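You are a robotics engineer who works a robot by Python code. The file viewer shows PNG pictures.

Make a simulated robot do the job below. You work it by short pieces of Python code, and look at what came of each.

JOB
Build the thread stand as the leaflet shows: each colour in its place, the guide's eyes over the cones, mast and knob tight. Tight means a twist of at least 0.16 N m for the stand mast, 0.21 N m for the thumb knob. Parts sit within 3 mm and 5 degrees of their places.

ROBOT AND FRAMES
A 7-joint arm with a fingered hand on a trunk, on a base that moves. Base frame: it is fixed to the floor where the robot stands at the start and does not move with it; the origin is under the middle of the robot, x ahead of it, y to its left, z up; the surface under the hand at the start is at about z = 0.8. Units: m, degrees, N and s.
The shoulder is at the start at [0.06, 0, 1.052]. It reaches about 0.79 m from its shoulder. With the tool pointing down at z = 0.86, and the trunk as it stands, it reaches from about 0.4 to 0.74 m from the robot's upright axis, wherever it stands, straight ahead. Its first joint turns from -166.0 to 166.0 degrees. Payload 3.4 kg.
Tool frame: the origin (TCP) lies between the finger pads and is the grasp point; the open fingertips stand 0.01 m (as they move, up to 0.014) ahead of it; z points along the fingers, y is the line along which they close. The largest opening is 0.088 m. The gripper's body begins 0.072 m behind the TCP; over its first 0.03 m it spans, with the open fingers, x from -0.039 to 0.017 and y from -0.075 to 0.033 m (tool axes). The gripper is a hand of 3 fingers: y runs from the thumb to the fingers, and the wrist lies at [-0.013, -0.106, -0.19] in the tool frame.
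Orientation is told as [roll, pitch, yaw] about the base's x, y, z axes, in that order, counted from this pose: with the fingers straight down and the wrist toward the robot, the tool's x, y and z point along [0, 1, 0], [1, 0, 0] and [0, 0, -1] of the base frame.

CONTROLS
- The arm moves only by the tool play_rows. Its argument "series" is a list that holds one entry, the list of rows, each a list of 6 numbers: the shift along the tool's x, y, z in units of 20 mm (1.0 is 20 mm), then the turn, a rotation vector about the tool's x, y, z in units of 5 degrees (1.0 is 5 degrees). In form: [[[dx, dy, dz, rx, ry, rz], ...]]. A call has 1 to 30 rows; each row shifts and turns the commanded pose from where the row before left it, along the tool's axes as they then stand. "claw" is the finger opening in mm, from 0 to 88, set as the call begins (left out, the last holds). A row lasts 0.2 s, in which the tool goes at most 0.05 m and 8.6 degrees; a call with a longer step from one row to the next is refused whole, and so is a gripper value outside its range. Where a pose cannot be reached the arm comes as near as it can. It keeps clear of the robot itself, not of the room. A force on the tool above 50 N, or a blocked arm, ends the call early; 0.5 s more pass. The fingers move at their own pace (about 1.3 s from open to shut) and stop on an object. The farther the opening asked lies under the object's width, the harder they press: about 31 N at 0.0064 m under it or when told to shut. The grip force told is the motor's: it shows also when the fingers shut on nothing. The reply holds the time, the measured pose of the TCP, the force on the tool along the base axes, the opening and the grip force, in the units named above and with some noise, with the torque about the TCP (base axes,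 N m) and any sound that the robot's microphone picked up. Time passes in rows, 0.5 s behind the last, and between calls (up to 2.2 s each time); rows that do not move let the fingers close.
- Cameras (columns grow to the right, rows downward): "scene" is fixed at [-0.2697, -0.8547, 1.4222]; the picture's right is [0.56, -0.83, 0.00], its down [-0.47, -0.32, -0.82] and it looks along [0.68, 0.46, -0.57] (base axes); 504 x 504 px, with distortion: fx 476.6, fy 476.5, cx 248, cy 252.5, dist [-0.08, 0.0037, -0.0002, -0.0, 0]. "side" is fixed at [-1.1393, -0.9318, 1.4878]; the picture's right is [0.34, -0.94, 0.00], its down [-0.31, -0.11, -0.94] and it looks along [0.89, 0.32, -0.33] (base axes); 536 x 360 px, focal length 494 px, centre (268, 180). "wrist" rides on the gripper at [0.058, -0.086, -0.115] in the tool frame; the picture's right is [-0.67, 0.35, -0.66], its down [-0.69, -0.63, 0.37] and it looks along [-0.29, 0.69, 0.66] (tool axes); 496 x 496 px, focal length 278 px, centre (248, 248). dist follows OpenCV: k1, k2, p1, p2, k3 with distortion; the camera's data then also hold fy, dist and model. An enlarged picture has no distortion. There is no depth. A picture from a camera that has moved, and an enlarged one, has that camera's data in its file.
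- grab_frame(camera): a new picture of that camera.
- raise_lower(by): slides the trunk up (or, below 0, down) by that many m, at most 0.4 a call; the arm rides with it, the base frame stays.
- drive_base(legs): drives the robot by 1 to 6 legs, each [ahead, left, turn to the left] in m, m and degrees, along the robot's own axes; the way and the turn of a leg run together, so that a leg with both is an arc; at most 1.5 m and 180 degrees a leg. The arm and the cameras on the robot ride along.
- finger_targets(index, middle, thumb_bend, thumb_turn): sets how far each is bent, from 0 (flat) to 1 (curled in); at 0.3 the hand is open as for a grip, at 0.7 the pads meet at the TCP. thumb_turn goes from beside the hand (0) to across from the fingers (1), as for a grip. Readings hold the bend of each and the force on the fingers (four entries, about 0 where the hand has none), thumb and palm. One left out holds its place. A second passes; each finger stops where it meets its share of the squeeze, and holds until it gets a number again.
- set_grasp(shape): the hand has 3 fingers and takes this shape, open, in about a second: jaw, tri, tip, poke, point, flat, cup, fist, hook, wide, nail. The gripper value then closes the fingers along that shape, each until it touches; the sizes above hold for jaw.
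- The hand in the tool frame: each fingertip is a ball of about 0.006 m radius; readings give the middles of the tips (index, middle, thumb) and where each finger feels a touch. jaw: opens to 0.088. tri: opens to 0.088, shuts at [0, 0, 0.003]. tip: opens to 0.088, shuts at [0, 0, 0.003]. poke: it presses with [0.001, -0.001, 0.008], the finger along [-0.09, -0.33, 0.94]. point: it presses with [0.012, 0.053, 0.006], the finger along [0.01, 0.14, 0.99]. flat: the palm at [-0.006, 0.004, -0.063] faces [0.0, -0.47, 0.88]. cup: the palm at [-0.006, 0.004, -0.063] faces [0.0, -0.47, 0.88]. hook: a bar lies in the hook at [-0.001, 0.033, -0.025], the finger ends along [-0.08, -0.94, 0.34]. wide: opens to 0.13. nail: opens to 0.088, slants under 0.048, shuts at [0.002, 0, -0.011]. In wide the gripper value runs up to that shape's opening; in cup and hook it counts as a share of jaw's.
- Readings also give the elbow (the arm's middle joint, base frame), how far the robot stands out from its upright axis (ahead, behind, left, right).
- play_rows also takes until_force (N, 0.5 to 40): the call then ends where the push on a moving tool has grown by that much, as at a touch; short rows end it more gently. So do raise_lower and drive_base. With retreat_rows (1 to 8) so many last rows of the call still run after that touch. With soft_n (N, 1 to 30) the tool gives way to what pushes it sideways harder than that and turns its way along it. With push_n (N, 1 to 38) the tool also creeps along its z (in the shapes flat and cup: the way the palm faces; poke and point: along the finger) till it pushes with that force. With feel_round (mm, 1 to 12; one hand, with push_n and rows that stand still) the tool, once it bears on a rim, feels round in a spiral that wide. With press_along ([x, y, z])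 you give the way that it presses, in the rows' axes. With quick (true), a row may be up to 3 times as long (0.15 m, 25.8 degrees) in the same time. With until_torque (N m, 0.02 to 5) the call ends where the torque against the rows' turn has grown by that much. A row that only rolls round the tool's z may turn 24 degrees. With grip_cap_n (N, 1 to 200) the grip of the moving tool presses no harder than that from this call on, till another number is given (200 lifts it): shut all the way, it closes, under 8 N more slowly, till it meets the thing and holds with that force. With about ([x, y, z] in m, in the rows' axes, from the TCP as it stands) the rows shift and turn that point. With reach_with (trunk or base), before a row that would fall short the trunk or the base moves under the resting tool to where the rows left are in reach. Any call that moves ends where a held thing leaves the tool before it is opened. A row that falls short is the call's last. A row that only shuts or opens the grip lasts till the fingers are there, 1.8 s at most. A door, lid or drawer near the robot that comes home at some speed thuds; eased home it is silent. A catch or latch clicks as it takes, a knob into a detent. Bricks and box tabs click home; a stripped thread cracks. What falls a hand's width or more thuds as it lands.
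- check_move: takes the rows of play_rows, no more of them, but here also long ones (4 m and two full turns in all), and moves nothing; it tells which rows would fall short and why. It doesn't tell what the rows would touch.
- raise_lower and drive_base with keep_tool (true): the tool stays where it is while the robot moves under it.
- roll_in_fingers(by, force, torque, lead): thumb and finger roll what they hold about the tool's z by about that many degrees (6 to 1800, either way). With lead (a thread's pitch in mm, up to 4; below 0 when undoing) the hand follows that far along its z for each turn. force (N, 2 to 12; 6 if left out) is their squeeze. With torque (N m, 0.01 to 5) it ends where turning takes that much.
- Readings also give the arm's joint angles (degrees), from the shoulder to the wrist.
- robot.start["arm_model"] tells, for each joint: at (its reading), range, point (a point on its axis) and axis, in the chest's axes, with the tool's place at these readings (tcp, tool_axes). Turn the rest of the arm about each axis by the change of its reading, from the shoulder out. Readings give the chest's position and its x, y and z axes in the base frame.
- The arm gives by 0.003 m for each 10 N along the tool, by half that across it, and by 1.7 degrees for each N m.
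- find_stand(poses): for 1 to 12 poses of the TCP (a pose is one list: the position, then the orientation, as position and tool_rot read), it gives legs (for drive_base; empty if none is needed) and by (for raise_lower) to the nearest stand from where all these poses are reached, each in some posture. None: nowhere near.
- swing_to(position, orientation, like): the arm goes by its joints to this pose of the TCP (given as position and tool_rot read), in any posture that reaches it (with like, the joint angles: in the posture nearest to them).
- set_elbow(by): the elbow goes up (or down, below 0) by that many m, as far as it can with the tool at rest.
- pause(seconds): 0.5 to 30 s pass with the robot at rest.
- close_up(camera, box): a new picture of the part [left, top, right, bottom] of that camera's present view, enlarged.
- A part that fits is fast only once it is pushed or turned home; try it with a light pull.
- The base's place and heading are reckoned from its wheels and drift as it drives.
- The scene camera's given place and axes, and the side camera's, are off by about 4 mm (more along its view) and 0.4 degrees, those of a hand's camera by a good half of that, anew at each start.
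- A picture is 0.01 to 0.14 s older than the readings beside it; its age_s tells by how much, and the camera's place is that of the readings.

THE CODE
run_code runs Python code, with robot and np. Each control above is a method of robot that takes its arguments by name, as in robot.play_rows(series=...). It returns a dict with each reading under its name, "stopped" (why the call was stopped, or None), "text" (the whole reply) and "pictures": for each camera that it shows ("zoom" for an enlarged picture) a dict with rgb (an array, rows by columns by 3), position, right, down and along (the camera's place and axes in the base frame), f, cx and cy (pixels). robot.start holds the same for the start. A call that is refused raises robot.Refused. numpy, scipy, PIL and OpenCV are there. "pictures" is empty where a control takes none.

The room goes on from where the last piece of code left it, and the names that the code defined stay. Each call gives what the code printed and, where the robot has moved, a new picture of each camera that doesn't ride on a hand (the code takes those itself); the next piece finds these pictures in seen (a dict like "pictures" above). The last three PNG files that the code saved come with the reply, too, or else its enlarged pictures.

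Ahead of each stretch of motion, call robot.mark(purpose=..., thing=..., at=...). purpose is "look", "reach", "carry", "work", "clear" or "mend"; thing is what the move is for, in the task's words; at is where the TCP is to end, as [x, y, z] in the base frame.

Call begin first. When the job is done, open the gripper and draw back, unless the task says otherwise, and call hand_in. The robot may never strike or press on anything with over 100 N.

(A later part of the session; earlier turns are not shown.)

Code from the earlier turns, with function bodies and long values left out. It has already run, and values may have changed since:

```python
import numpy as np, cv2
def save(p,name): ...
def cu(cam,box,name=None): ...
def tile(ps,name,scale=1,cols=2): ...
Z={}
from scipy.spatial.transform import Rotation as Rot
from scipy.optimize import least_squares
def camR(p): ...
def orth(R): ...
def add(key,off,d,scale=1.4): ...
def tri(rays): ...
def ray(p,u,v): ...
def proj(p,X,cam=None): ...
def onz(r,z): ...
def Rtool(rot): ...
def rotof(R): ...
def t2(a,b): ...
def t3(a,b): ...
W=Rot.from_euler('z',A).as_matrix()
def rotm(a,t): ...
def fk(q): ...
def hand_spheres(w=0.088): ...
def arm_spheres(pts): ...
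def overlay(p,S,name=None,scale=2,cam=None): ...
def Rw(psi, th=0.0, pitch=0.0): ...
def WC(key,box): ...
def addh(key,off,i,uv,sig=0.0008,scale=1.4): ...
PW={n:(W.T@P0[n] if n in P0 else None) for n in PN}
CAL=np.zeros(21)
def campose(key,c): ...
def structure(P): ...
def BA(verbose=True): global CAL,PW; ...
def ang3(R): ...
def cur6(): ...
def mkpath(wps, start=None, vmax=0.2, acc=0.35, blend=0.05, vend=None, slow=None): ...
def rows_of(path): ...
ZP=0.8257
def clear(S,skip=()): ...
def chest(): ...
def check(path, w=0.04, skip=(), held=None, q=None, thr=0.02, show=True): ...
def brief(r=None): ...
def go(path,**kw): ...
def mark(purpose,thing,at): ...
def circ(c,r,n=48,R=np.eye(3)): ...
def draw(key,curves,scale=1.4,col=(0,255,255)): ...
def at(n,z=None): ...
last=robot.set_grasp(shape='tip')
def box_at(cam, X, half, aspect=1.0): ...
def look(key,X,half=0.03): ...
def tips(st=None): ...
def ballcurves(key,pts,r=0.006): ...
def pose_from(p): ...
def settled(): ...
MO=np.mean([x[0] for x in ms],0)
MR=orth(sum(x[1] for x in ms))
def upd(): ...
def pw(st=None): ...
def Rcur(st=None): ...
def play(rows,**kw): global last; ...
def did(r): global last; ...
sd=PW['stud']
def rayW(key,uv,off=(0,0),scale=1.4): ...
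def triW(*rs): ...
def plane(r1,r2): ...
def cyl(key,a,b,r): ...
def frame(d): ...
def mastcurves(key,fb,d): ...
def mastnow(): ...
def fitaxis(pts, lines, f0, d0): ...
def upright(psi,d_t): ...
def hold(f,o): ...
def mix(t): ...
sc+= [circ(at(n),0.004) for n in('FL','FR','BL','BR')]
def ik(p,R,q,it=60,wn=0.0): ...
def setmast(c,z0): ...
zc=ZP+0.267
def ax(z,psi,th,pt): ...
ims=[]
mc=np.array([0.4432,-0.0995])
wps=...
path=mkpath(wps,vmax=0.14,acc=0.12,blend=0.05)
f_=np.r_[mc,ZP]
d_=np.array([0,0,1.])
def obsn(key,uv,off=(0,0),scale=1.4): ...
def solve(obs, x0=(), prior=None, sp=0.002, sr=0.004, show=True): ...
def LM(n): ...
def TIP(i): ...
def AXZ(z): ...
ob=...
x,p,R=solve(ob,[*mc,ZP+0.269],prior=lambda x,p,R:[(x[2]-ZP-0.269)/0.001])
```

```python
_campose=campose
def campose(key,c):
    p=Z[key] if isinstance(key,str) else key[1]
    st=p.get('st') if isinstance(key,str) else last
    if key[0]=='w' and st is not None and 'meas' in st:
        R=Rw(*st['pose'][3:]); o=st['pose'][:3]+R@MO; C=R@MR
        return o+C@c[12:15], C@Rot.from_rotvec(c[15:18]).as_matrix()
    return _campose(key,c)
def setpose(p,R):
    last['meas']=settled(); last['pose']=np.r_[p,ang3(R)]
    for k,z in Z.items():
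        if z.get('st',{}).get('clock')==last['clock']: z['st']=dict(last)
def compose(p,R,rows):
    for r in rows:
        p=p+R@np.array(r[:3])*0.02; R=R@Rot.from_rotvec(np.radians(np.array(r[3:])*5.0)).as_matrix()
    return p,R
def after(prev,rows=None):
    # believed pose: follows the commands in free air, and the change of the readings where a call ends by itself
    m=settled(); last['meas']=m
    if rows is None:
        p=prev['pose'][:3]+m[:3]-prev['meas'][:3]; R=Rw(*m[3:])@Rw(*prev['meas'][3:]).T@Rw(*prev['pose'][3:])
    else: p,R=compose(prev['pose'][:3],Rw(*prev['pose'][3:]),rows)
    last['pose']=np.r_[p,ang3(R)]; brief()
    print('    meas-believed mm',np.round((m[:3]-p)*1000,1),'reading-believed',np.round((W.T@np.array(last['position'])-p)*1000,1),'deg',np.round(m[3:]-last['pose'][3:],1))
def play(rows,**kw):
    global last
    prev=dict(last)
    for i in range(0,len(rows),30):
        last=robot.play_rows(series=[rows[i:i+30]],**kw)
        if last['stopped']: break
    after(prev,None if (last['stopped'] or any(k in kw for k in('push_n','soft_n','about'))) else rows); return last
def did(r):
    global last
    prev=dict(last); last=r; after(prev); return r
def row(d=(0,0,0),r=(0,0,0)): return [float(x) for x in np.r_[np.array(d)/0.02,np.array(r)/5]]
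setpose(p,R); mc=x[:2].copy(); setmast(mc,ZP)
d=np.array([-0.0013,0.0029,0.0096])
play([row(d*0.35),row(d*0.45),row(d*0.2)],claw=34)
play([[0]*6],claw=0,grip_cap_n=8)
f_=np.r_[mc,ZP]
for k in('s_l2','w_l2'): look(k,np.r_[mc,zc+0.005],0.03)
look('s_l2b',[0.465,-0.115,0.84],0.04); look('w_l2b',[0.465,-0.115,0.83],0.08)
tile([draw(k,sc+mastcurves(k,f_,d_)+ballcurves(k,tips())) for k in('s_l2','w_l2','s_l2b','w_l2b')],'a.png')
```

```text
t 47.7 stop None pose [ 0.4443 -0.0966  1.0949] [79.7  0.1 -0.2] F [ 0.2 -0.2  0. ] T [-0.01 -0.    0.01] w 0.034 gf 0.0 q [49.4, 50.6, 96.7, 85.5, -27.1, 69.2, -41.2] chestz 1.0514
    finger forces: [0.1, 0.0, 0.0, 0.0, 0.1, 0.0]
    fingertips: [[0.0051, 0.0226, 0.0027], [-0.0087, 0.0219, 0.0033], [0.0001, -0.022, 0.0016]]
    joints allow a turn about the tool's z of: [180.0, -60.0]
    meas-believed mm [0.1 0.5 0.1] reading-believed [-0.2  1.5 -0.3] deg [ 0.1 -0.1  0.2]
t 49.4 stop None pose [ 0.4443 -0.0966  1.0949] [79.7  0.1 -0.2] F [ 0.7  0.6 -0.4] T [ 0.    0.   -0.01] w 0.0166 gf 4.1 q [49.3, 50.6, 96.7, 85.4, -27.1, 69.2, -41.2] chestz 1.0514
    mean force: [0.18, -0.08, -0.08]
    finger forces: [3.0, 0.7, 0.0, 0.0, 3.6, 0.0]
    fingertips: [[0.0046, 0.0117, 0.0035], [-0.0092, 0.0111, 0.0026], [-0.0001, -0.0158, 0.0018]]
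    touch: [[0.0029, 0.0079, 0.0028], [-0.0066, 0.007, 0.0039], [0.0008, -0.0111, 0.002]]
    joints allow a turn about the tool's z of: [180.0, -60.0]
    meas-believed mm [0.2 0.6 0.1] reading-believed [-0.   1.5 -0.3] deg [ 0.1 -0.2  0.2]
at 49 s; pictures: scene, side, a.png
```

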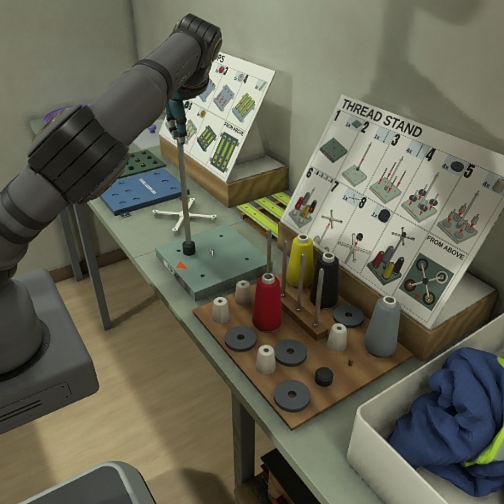

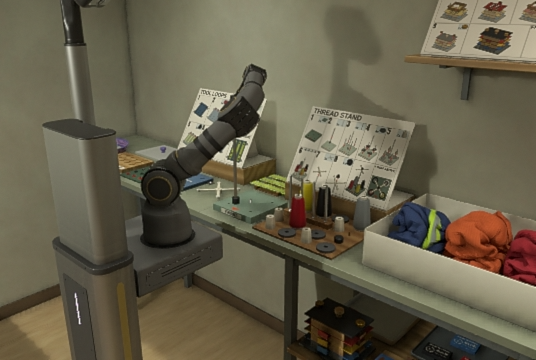

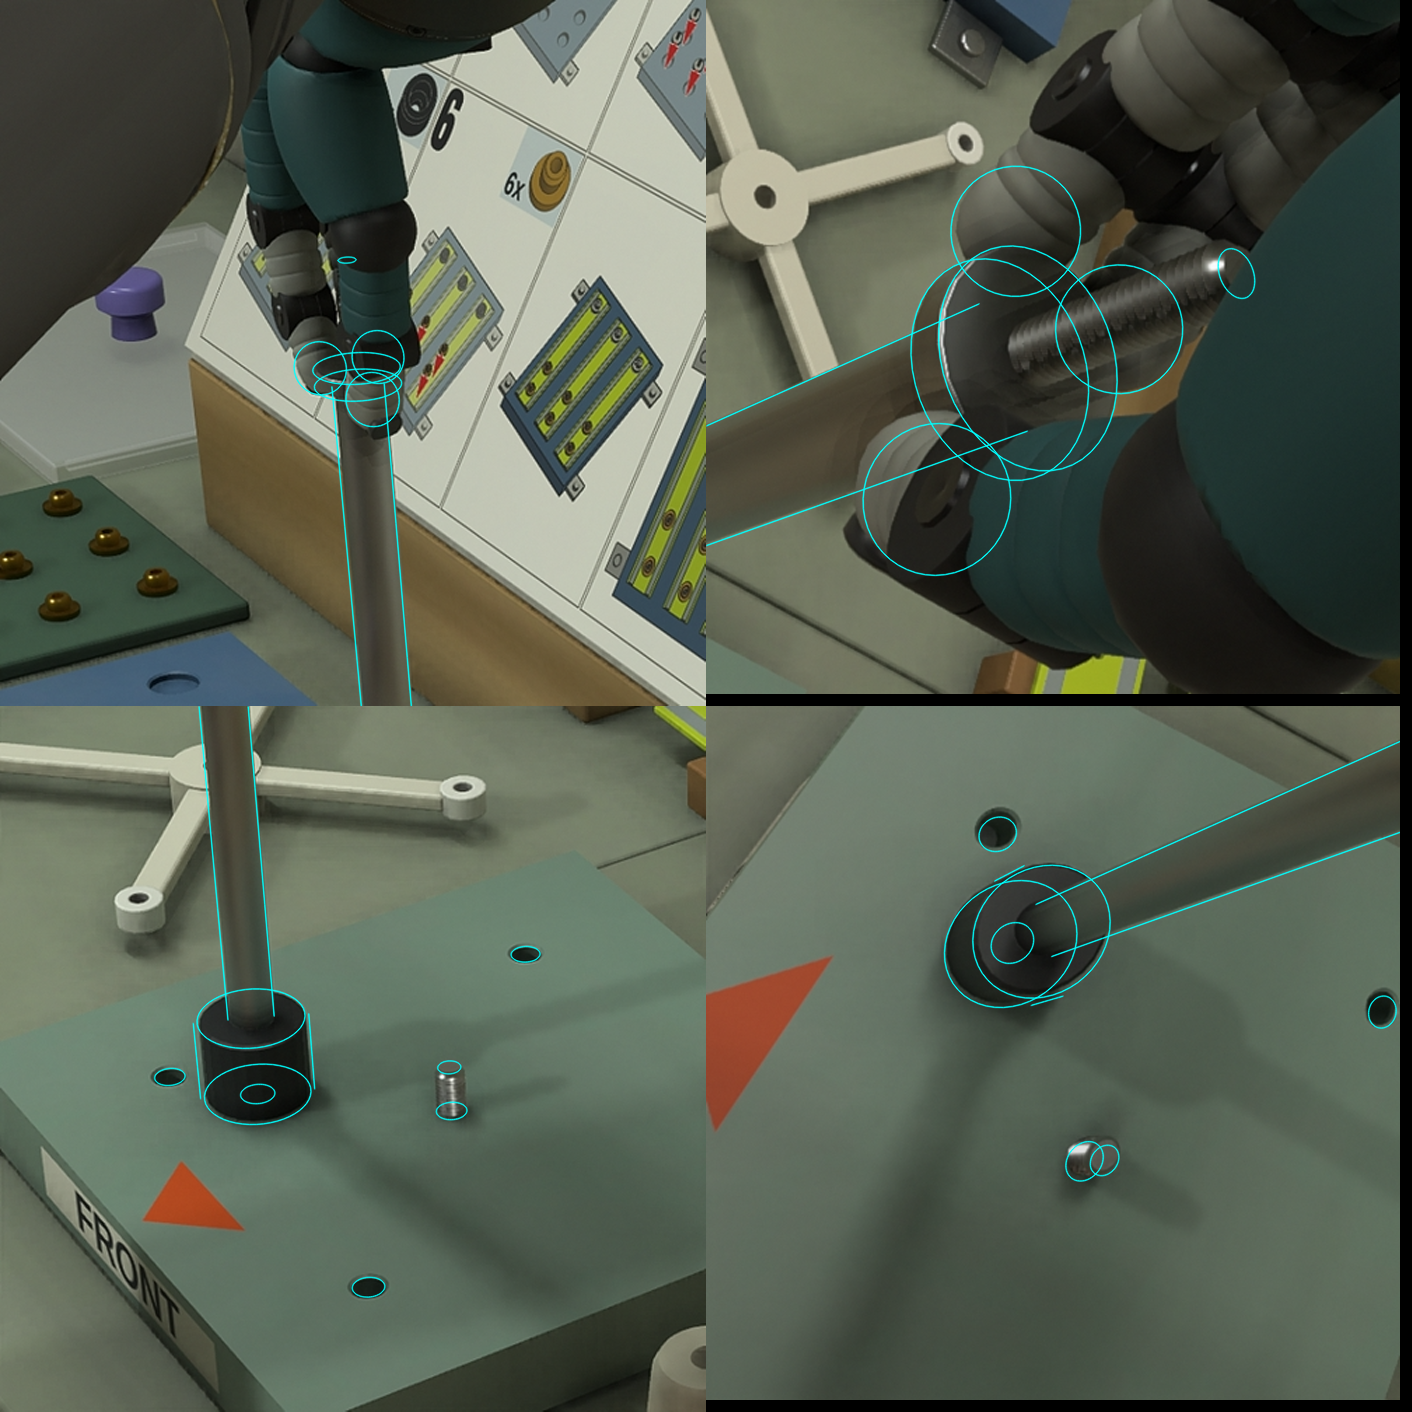

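```python
play([[0]*6])
```

```text
t 49.9 stop None pose [ 0.4443 -0.0966  1.0949] [79.7  0.1 -0.2] F [0.2 0.2 0.3] T [-0.03 -0.    0.01] w 0.0136 gf 6.0 q [49.3, 50.6, 96.7, 85.4, -27.1, 69.2, -41.2] chestz 1.0514
    mean force: [-0.08, 0.17, 0.22]
    finger forces: [3.4, 1.5, 0.1, 0.0, 4.6, 0.0]
    fingertips: [[0.0046, 0.0117, 0.0035], [-0.0092, 0.0111, 0.0026], [0.0004, -0.0149, 0.0025]]
    touch: [[0.0039, 0.0079, 0.0029], [-0.0058, 0.0071, 0.0031], [-0.0003, -0.011, 0.0034]]
    joints allow a turn about the tool's z of: [180.0, -60.0]
    meas-believed mm [0.2 0.6 0.3] reading-believed [-0.1  1.5 -0.1] deg [ 0.1 -0.2  0.2]
at 50 s; pictures: scene, side
```

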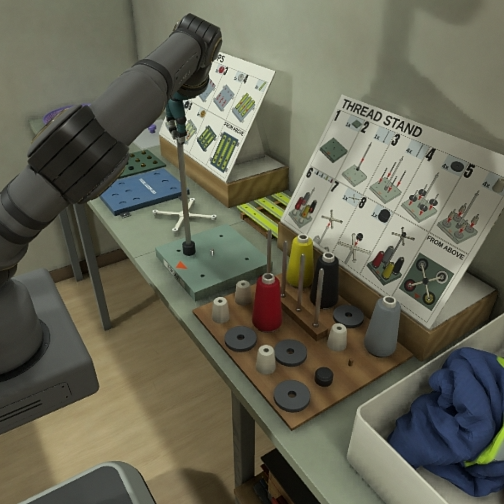

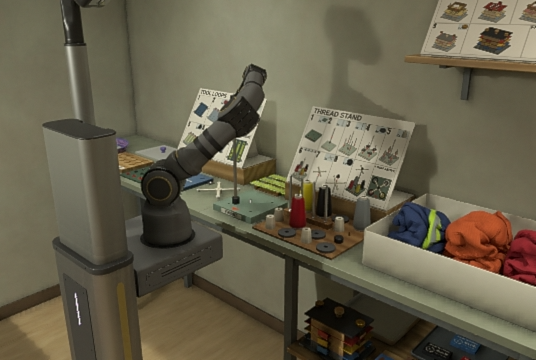

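```python
c0=cur6(); dlt=np.r_[sd[:2]-mc,0.020]
mark('carry','stand mast',c0[:3]+dlt)
path=mkpath([[*(c0[:3]+[0,0,0.021]),*c0[3:]],[*(c0[:3]+dlt),*c0[3:]]],vmax=0.06,acc=0.08,blend=0.012)
print(len(path)-1)
go(path)
f_=np.r_[sd[:2],ZP+0.020]
look('w_n1',pw(),0.03); look('s_n1b',at('stud',0.85),0.03); look('w_n1b',at('stud',0.84),0.07); look('d_n1b',at('stud',0.85),0.03)
tile([draw(k,sc+mastcurves(k,f_,d_)+ballcurves(k,tips())) for k in('w_n1','s_n1b','w_n1b','d_n1b')],'a.png')
```

```text
11
t 52.5 stop None pose [ 0.4832 -0.1316  1.1149] [79.7  0.1 -0.2] F [-0.8 -0.9 -0.9] T [ 0.02 -0.    0.04] w 0.0144 gf 7.9 q [43.3, 52.5, 92.6, 70.0, -27.6, 78.5, -47.1] chestz 1.0514
    finger forces: [4.7, 2.2, 0.1, 0.0, 6.8, 0.0]
    fingertips: [[0.0046, 0.0117, 0.0035], [-0.0096, 0.0114, 0.0032], [-0.0005, -0.0147, 0.0013]]
    touch: [[0.0031, 0.0082, 0.0029], [-0.007, 0.0069, 0.0032], [-0.0015, -0.0111, 0.0024]]
    joints allow a turn about the tool's z of: [160.0, -40.0]
    meas-believed mm [-1.1  1.6  0.9] reading-believed [-0.7 -0.1 -0.6] deg [ 0.1 -0.1  0.2]
at 52 s; pictures: scene, side, a.png
```

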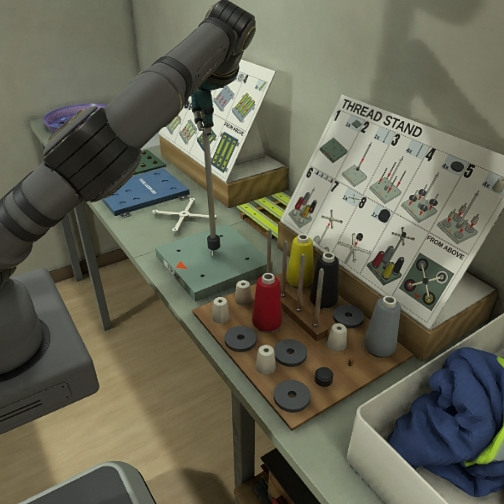

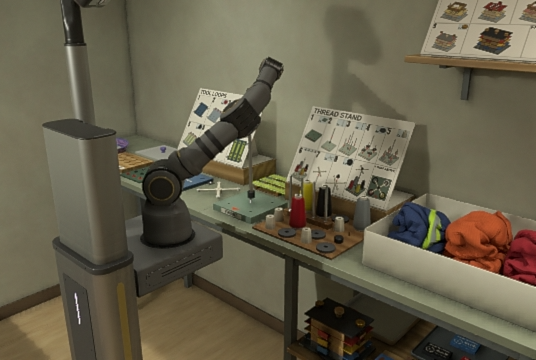

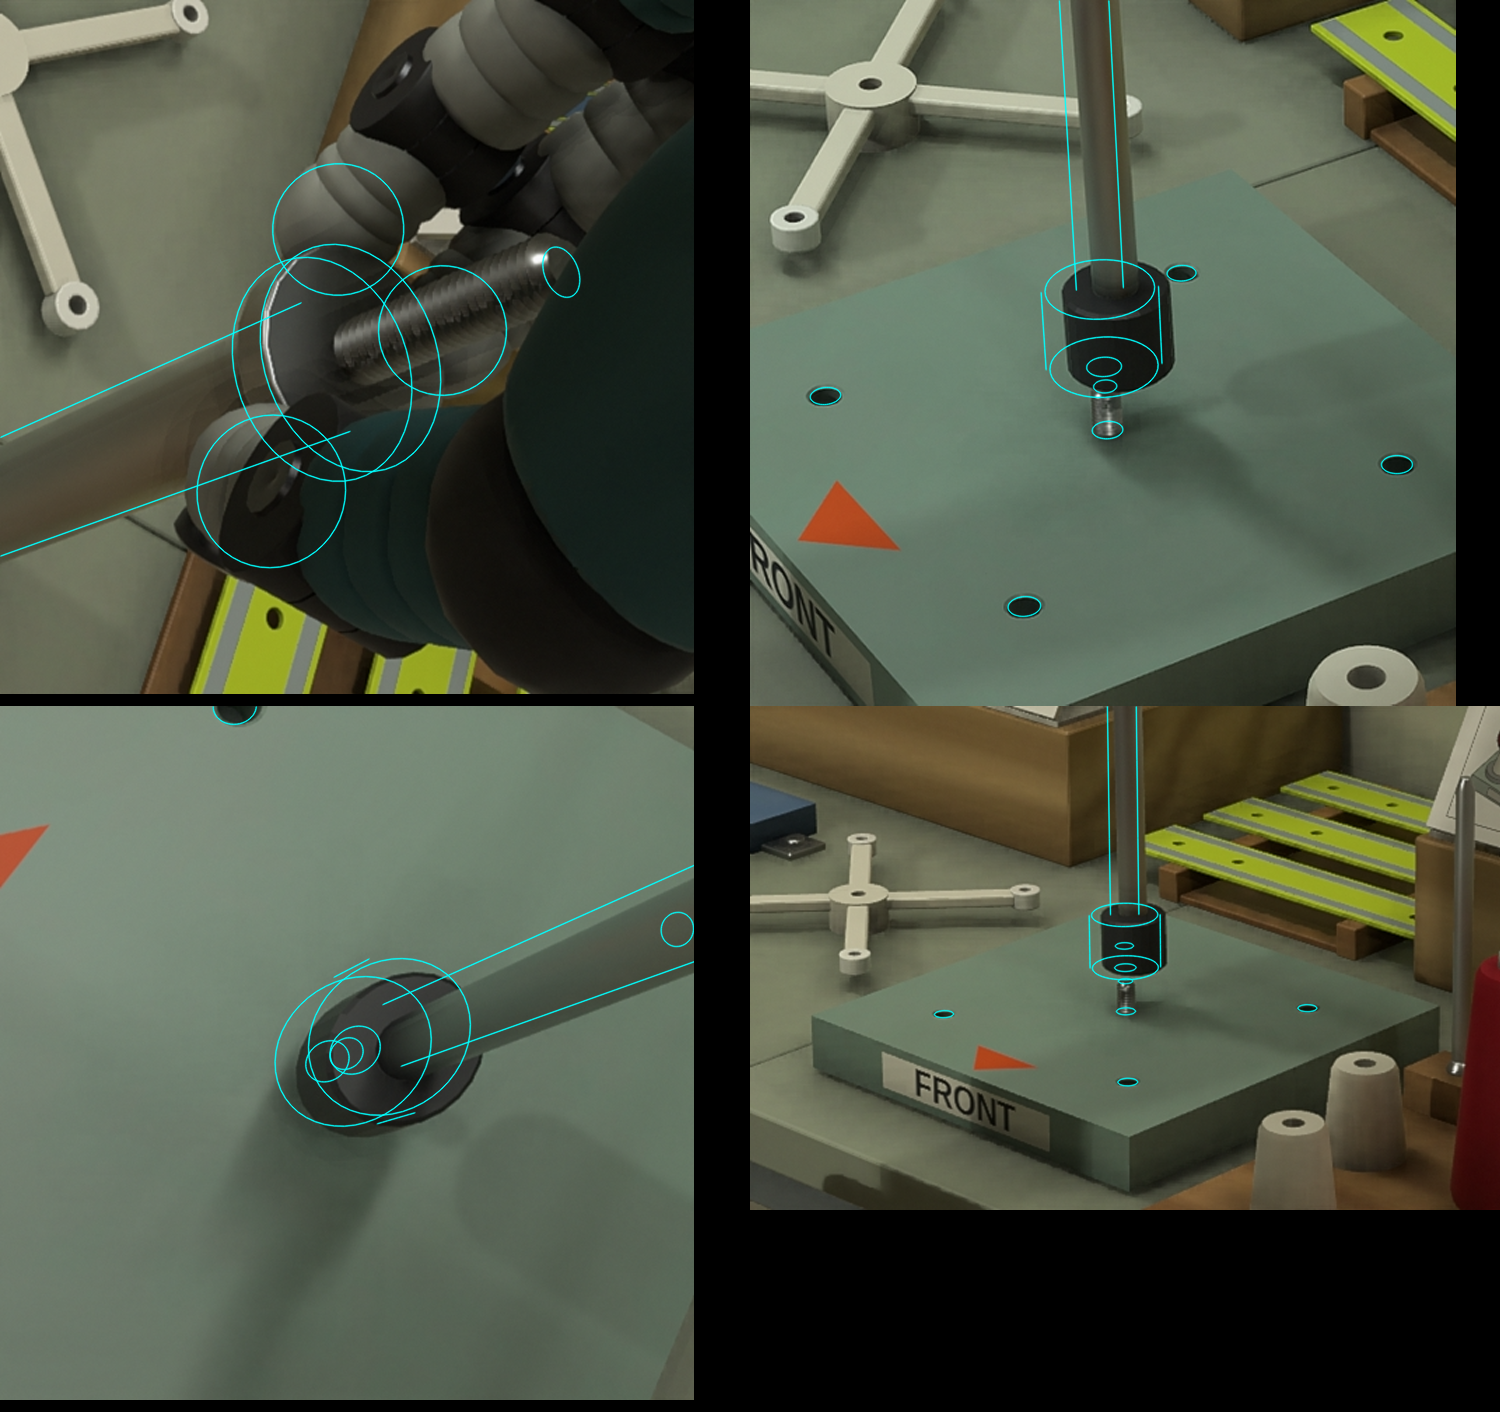

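```python
x1,e=triW(rayW('s_n1b',(1117,291),(750,0)),rayW('w_n1b',(407,1051),(0,706)),rayW('d_n1b',(1134,916),(750,706))); print(x1-sd,e)
did(robot.pause(seconds=0.5))
look('w_n2',at('stud',0.85),0.11); look('s_n2b',at('stud',0.85),0.03); look('w_n2b',at('stud',0.84),0.07); look('d_n2b',at('stud',0.85),0.03)
f_=np.r_[x1[:2],x1[2]-0.023]
def footc(f): return [circ(f+[0,0,0.023],0.0135),circ(f+[0,0,0.022],0.014),circ(f+[0,0,0.001],0.014)]
tile([draw(k,sc+footc(f_)) for k in('w_n2','s_n2b','w_n2b','d_n2b')],'a.png')
```

```text
[ 0.0043 -0.0012  0.0287] [0.02 0.11 0.1 ]
t 53.0 stop None pose [ 0.4832 -0.1316  1.1149] [79.7  0.1 -0.2] F [0.4 0.6 0.2] T [0.01 0.04 0.03] w 0.0145 gf 8.0 q [43.3, 52.5, 92.6, 70.0, -27.6, 78.5, -47.1] chestz 1.0514
    mean force: [0.23, 0.16, -1.0]
    finger forces: [4.7, 2.3, 0.0, 0.1, 6.6, 0.0]
    fingertips: [[0.0046, 0.0117, 0.0035], [-0.0096, 0.0114, 0.0032], [-0.0005, -0.0147, 0.0013]]
    touch: [[0.0028, 0.0085, 0.0029], [-0.0068, 0.0072, 0.0025], [-0.001, -0.011, 0.0023]]
    meas-believed mm [-1.1  1.6  0.9] reading-believed [-0.7 -0.2 -0.5] deg [ 0.1 -0.1  0.2]
at 53 s; pictures: scene, side, a.png
```

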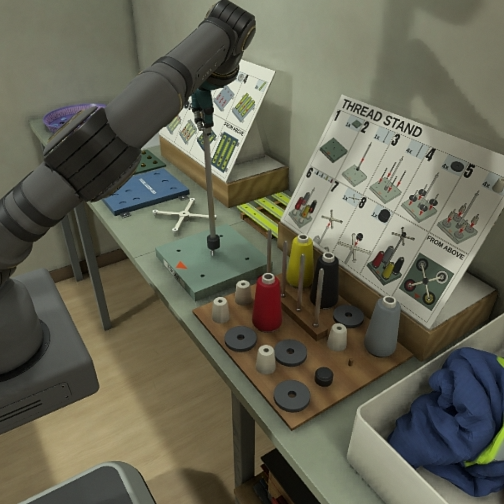

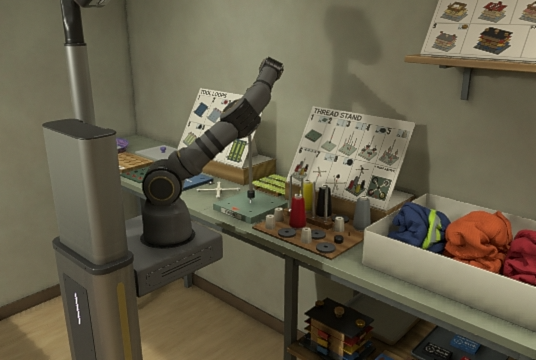

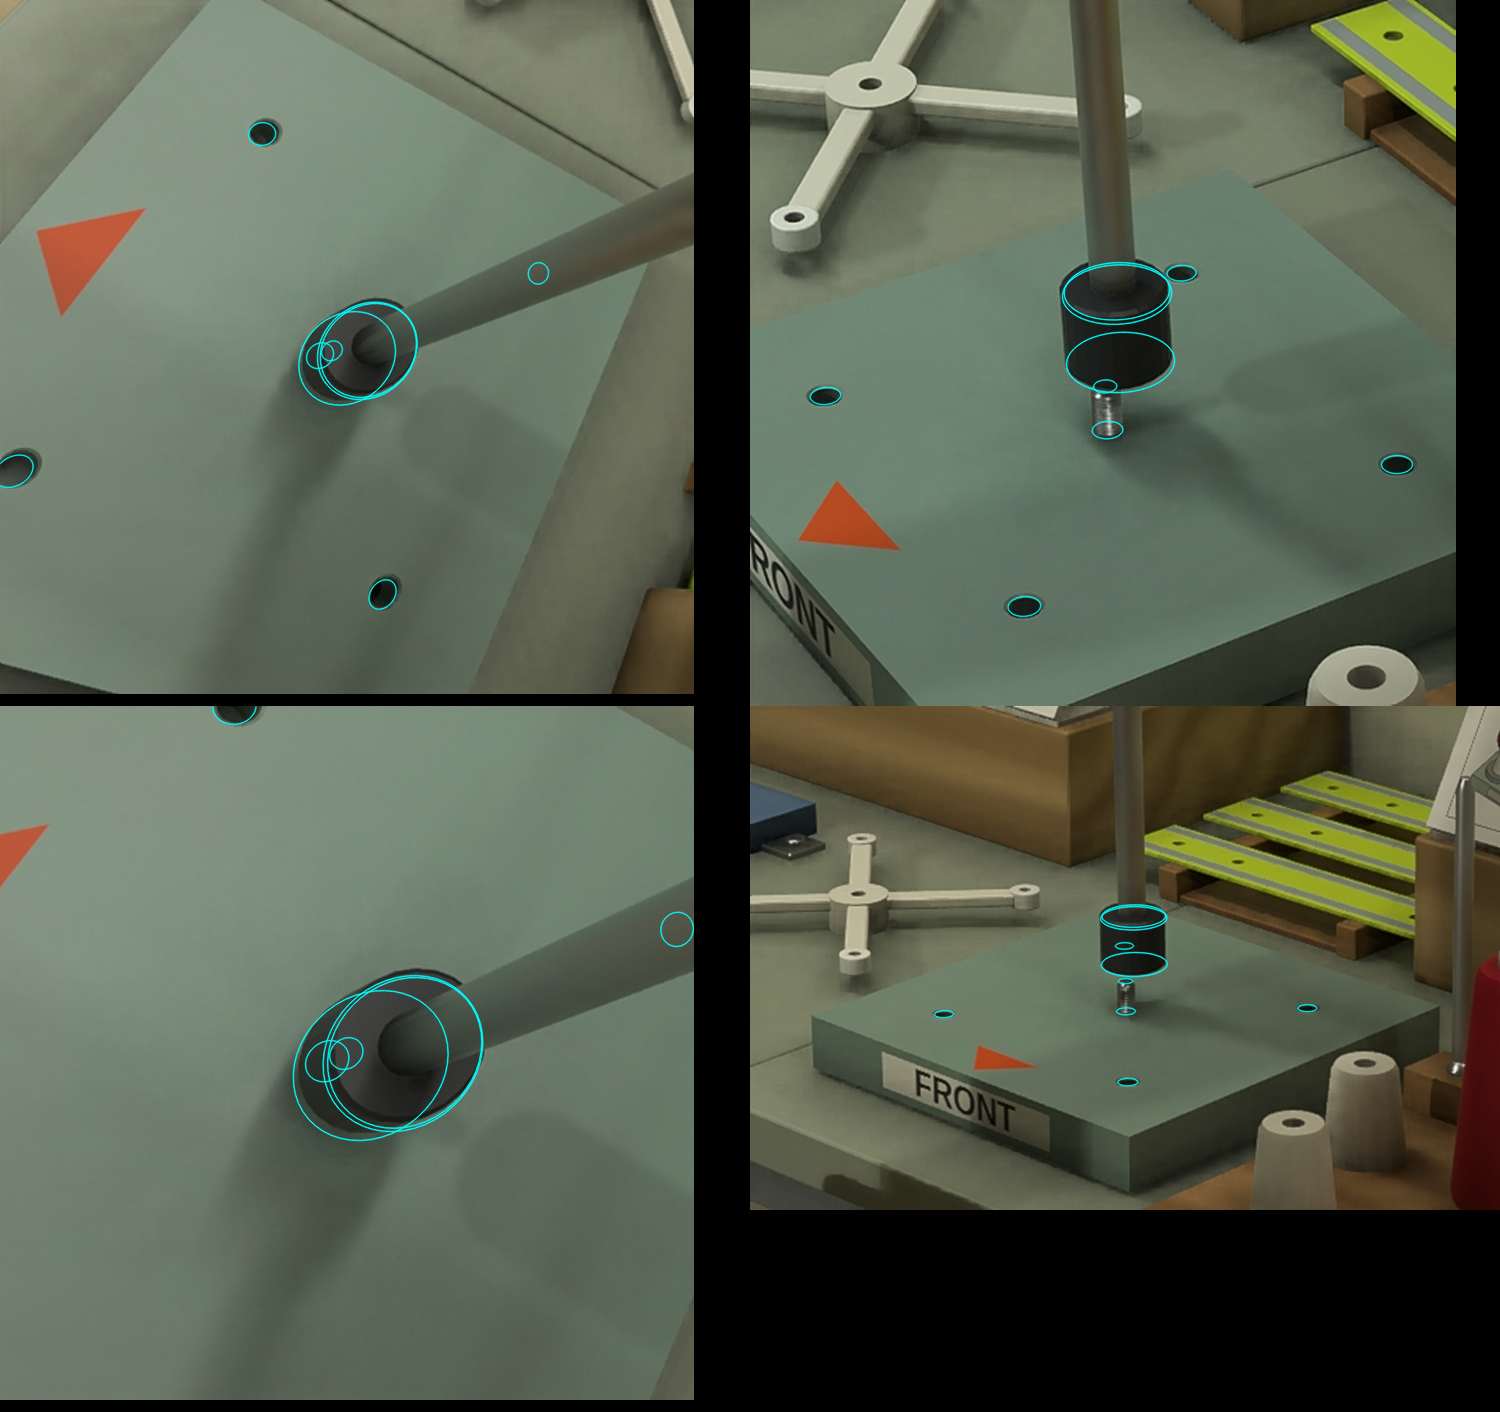

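```python
def wrow(d,R=None): return row((Rcur() if R is None else R).T@np.array(d))
d=np.array([-0.0035,0.0008,-0.002])
play([wrow(d*0.25),wrow(d*0.3),wrow(d*0.3),wrow(d*0.15)])
play([wrow([0,0,-0.0015])]*10,until_force=2.0)
f_=np.r_[sd[:2],pw()[2]-0.2692]; print(f_)
look('w_o1',pw(),0.03); look('s_o1b',at('stud',0.845),0.03); look('w_o1b',at('stud',0.84),0.07); look('d_o1b',at('stud',0.845),0.03)
tile([draw(k,sc+footc(f_)+ballcurves(k,tips())) for k in('w_o1','s_o1b','w_o1b','d_o1b')],'a.png')
```

```text
t 54.1 stop None pose [ 0.4797 -0.1308  1.1129] [79.7  0.1 -0.2] F [-0.4  0.4 -1.7] T [ 0.01 -0.02  0.02] w 0.0145 gf 7.3 q [44.2, 52.4, 93.0, 71.5, -27.4, 77.7, -46.9] chestz 1.0514
    finger forces: [4.6, 2.3, 0.1, 0.0, 6.7, 0.0]
    fingertips: [[0.0046, 0.0117, 0.0035], [-0.0096, 0.0114, 0.0032], [-0.0005, -0.0147, 0.0013]]
    touch: [[0.003, 0.0078, 0.0032], [-0.0063, 0.0073, 0.0027], [-0.0012, -0.0115, 0.0019]]
    joints allow a turn about the tool's z of: [160.0, -40.0]
    meas-believed mm [-1.5  2.   1.1] reading-believed [-1.6  1.4  0.4] deg [ 0.1 -0.1  0.2]
t 56.6 stop stopped in row 10: the force on the tool changed by as much as was asked; the commanded pose now lies on the row's line, as far along as the tool got pose [ 0.4818 -0.132   1.1017] [79.6  0.2 -0.2] F [ 2.8 -0.2 -1. ] T [-0.02  0.   -0.04] w 0.0145 gf 8.1 q [45.1, 53.0, 92.5, 73.8, -27.6, 75.8, -47.2] chestz 1.0522
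    finger forces: [4.0, 3.8, 0.0, 0.0, 6.4, 0.0]
    fingertips: [[0.0047, 0.011, 0.0033], [-0.0096, 0.0114, 0.0032], [-0.0008, -0.0149, 0.0017]]
    touch: [[0.0033, 0.0081, 0.0032], [-0.0081, 0.0083, 0.0028], [-0.001, -0.0097, 0.0025]]
    joints allow a turn about the tool's z of: [170.0, -40.0]
    stopped in row 10: the force on the tool changed by as much as was asked; the commanded pose now lies on the row's line, as far along as the tool got
    meas-believed mm [-1.5  2.   1.1] reading-believed [ 0.   2.3 -0.9] deg [ 0.1 -0.1  0.2]
[ 0.4842 -0.1318  0.8325]
at 57 s; pictures: scene, side, a.png
```

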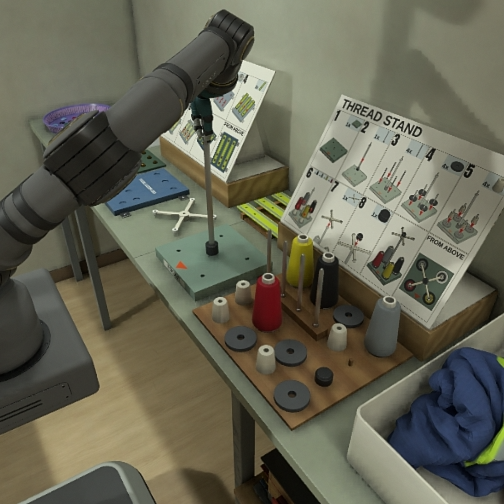

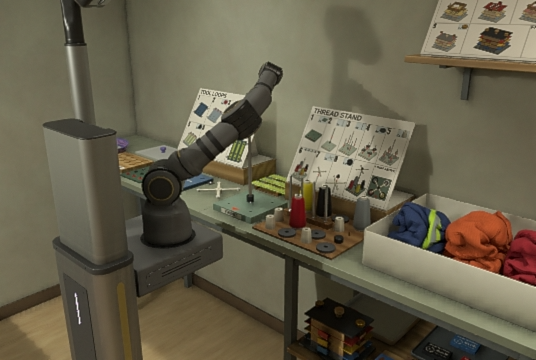

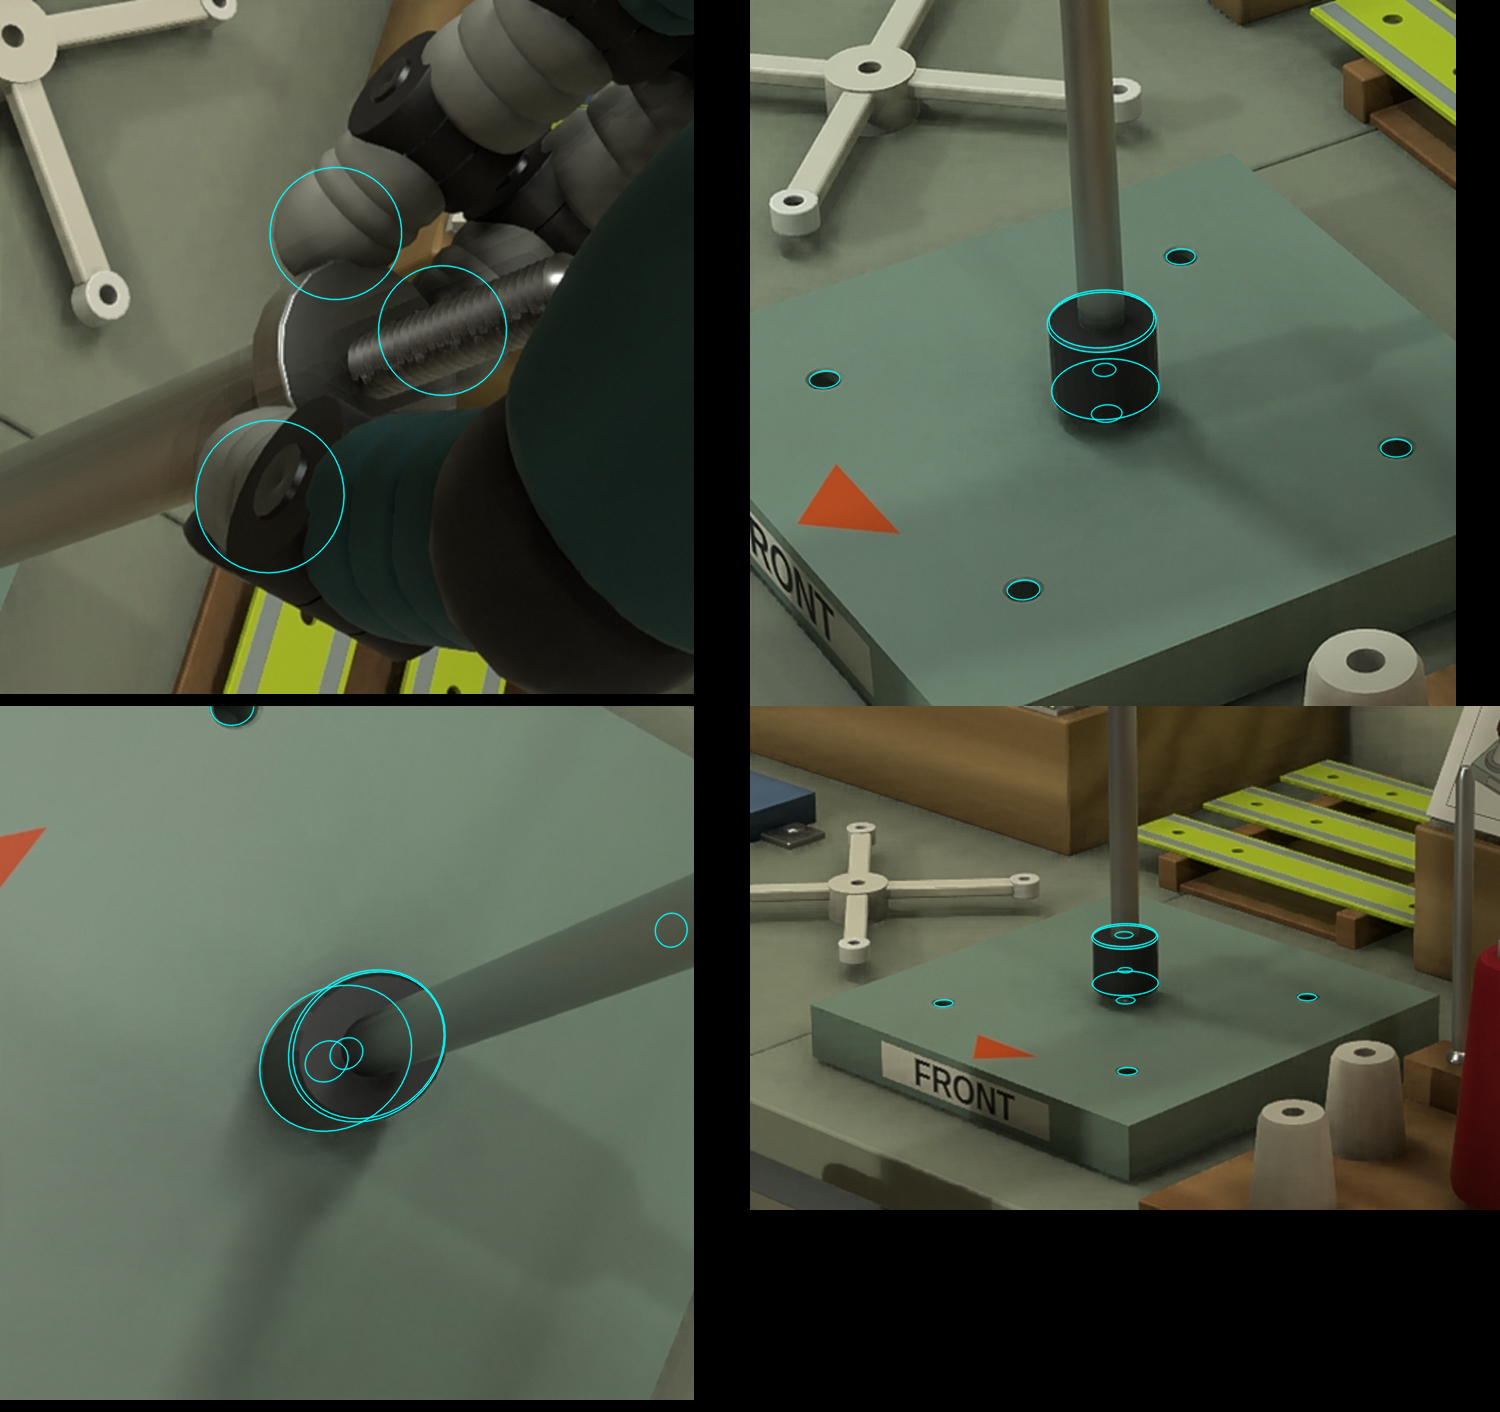

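```python
mc=sd[:2].copy(); c0=cur6(); pt=np.array([-0.0015,-0.0014,0])
def about(z,psi,pt): return [*(np.r_[mc,z]-Rw(psi)@pt),psi,0]
z0=c0[2]
wps=[about(z0-0.0001*i,ps,pt) for i,ps in enumerate((72,55,35,15))]
path=mkpath(wps,vmax=0.19,acc=0.25,blend=0.05)
mark('work','stand mast',wps[-1])
go(path,until_torque=0.15)
f_=np.r_[sd[:2],0.832]
look('w_p1',pw(),0.03); look('s_p1b',at('stud',0.845),0.03); look('s_p1',pw(),0.03); look('w_p1b',at('stud',0.84),0.11)
tile([draw(k,sc+footc(f_)+ballcurves(k,tips())+[circ(np.r_[mc,f_[2]+z],0.01) for z in(0.265,0.269)]) for k in('w_p1','s_p1b','s_p1','w_p1b')],'a.png')
```

```text
t 59.6 stop None pose [ 0.4852 -0.13    1.1014] [15.  0. -0.] F [ 2.2 -0.8 -2.1] T [0.01 0.03 0.02] w 0.0148 gf 8.0 q [60.8, 15.4, 85.6, 97.2, -25.0, 45.8, 15.9] chestz 1.0524
    finger forces: [4.4, 4.1, 0.2, 0.0, 6.2, 0.0]
    fingertips: [[0.0041, 0.0102, 0.0035], [-0.0092, 0.0117, 0.0035], [-0.0008, -0.0149, 0.0017]]
    touch: [[0.0019, 0.0078, 0.0033], [-0.0082, 0.0081, 0.003], [-0.0002, -0.0111, 0.0014]]
    joints allow a turn about the tool's z of: [100.0, -100.0]
    meas-believed mm [-1.4  1.5 -0.8] reading-believed [-1.6  3.3 -0.1] deg [ 0.4  0.  -0. ]
at 60 s; pictures: scene, side, a.png
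```

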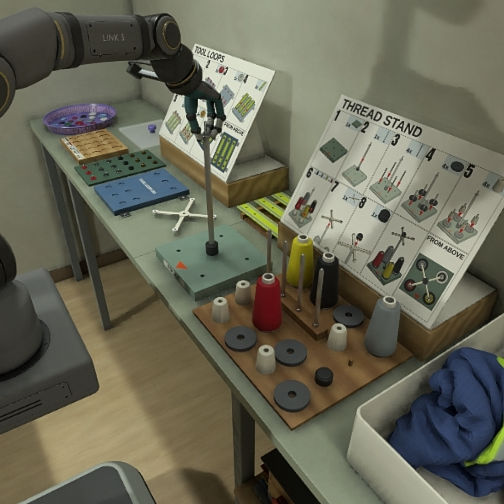

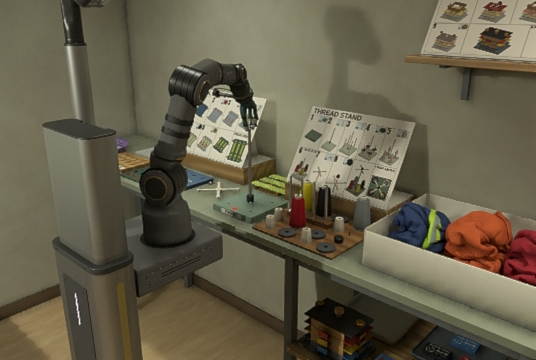

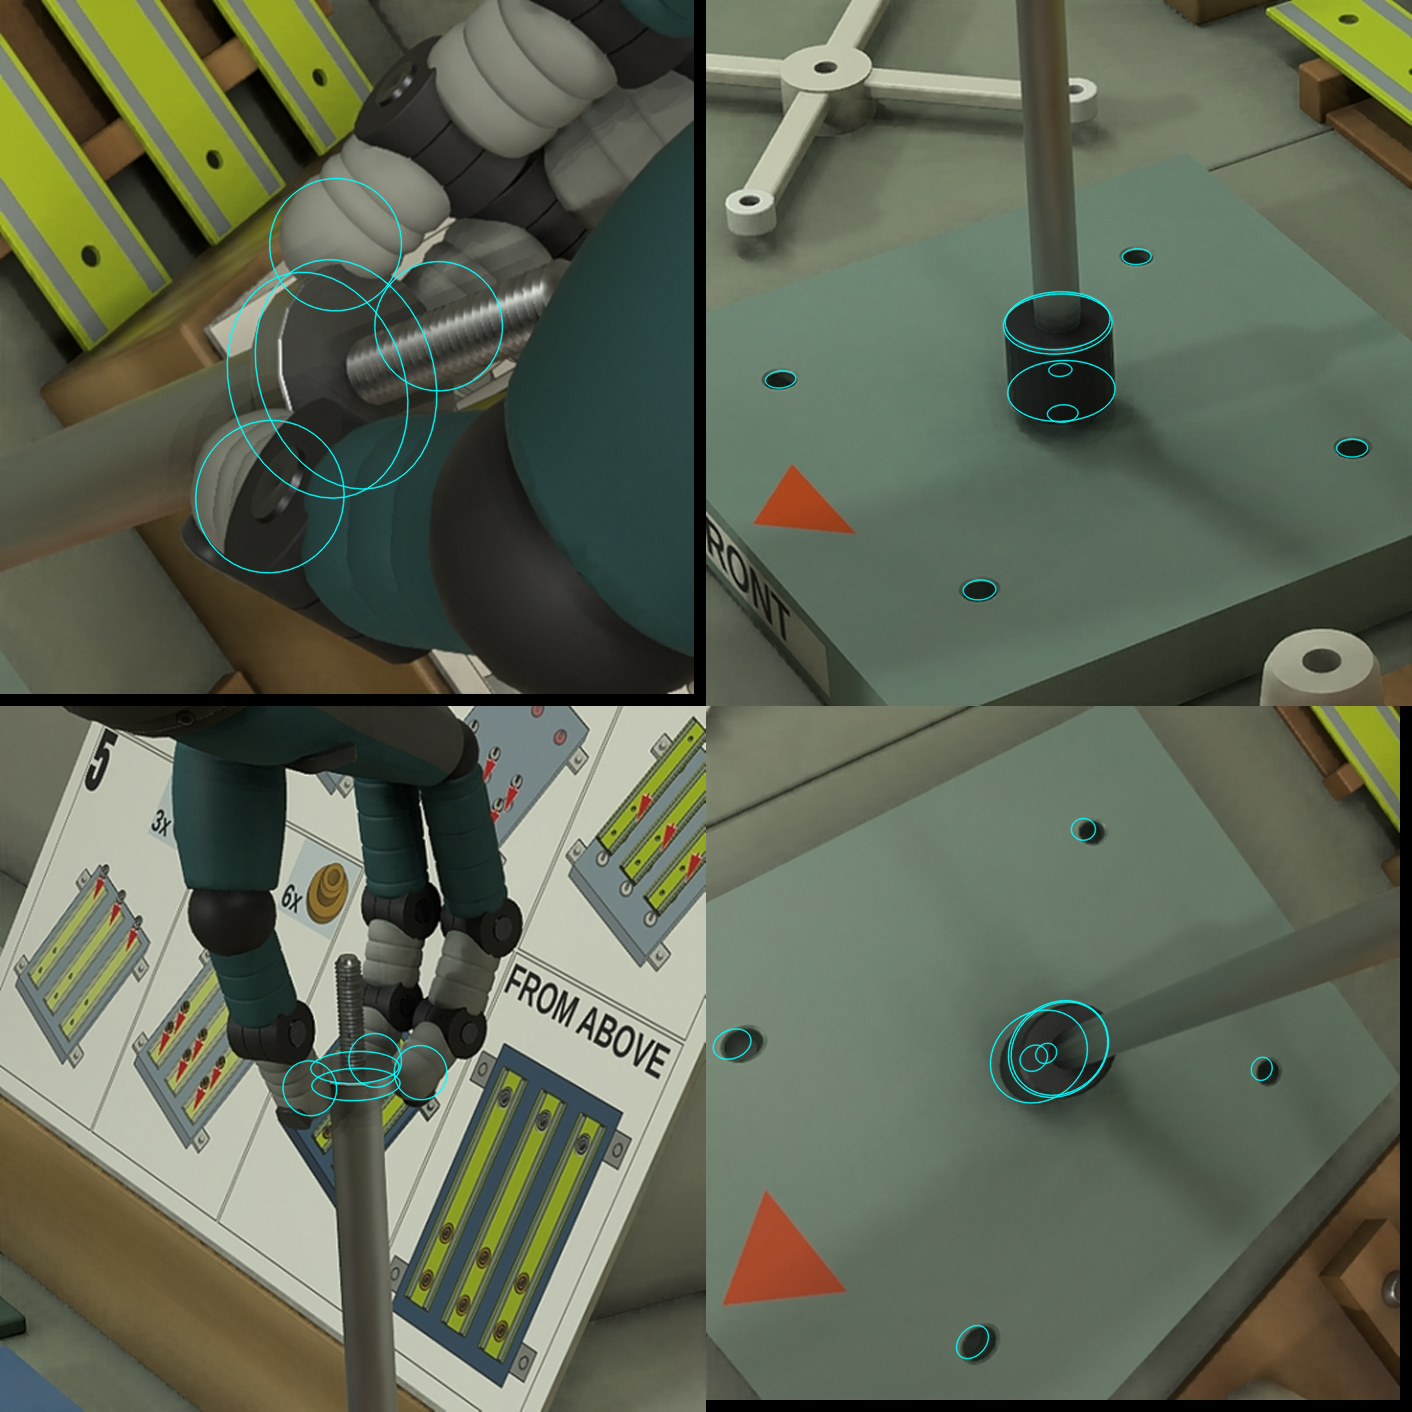

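```python
did(robot.set_grasp(shape='tip'))
look('w_q1',pw(),0.03); look('s_q1b',at('stud',0.845),0.03); look('s_q1',pw(),0.03); look('w_q1b',at('stud',0.84),0.11)
tile([draw(k,sc+footc(f_)+ballcurves(k,tips())+[circ(np.r_[mc,f_[2]+z],0.01) for z in(0.265,0.269)]) for k in('w_q1','s_q1b','s_q1','w_q1b')],'a.png')
```

```text
t 60.5 stop None pose [ 0.4845 -0.1271  1.0946] [15.   0.3  0.1] F [  0.4   0.1 -23.9] T [ 0.17 -0.09  0.  ] w 0.0782 gf 0.1 q [60.8, 15.4, 85.3, 98.3, -25.1, 44.7, 16.2] chestz 1.0509
    finger forces: [0.0, 23.4, 0.0, 0.1, 0.0, 0.0]
    fingertips: [[-0.0007, 0.0483, 0.0019], [-0.0088, 0.0001, -0.0186], [0.0006, -0.0471, 0.0024]]
    touch: [-, [-0.0055, -0.0046, -0.0163], -]
    meas-believed mm [-1.4  1.5 -0.8] reading-believed [-0.1  0.2 -0.3] deg [ 0.4  0.  -0. ]
at 61 s; pictures: scene, side, a.png
```

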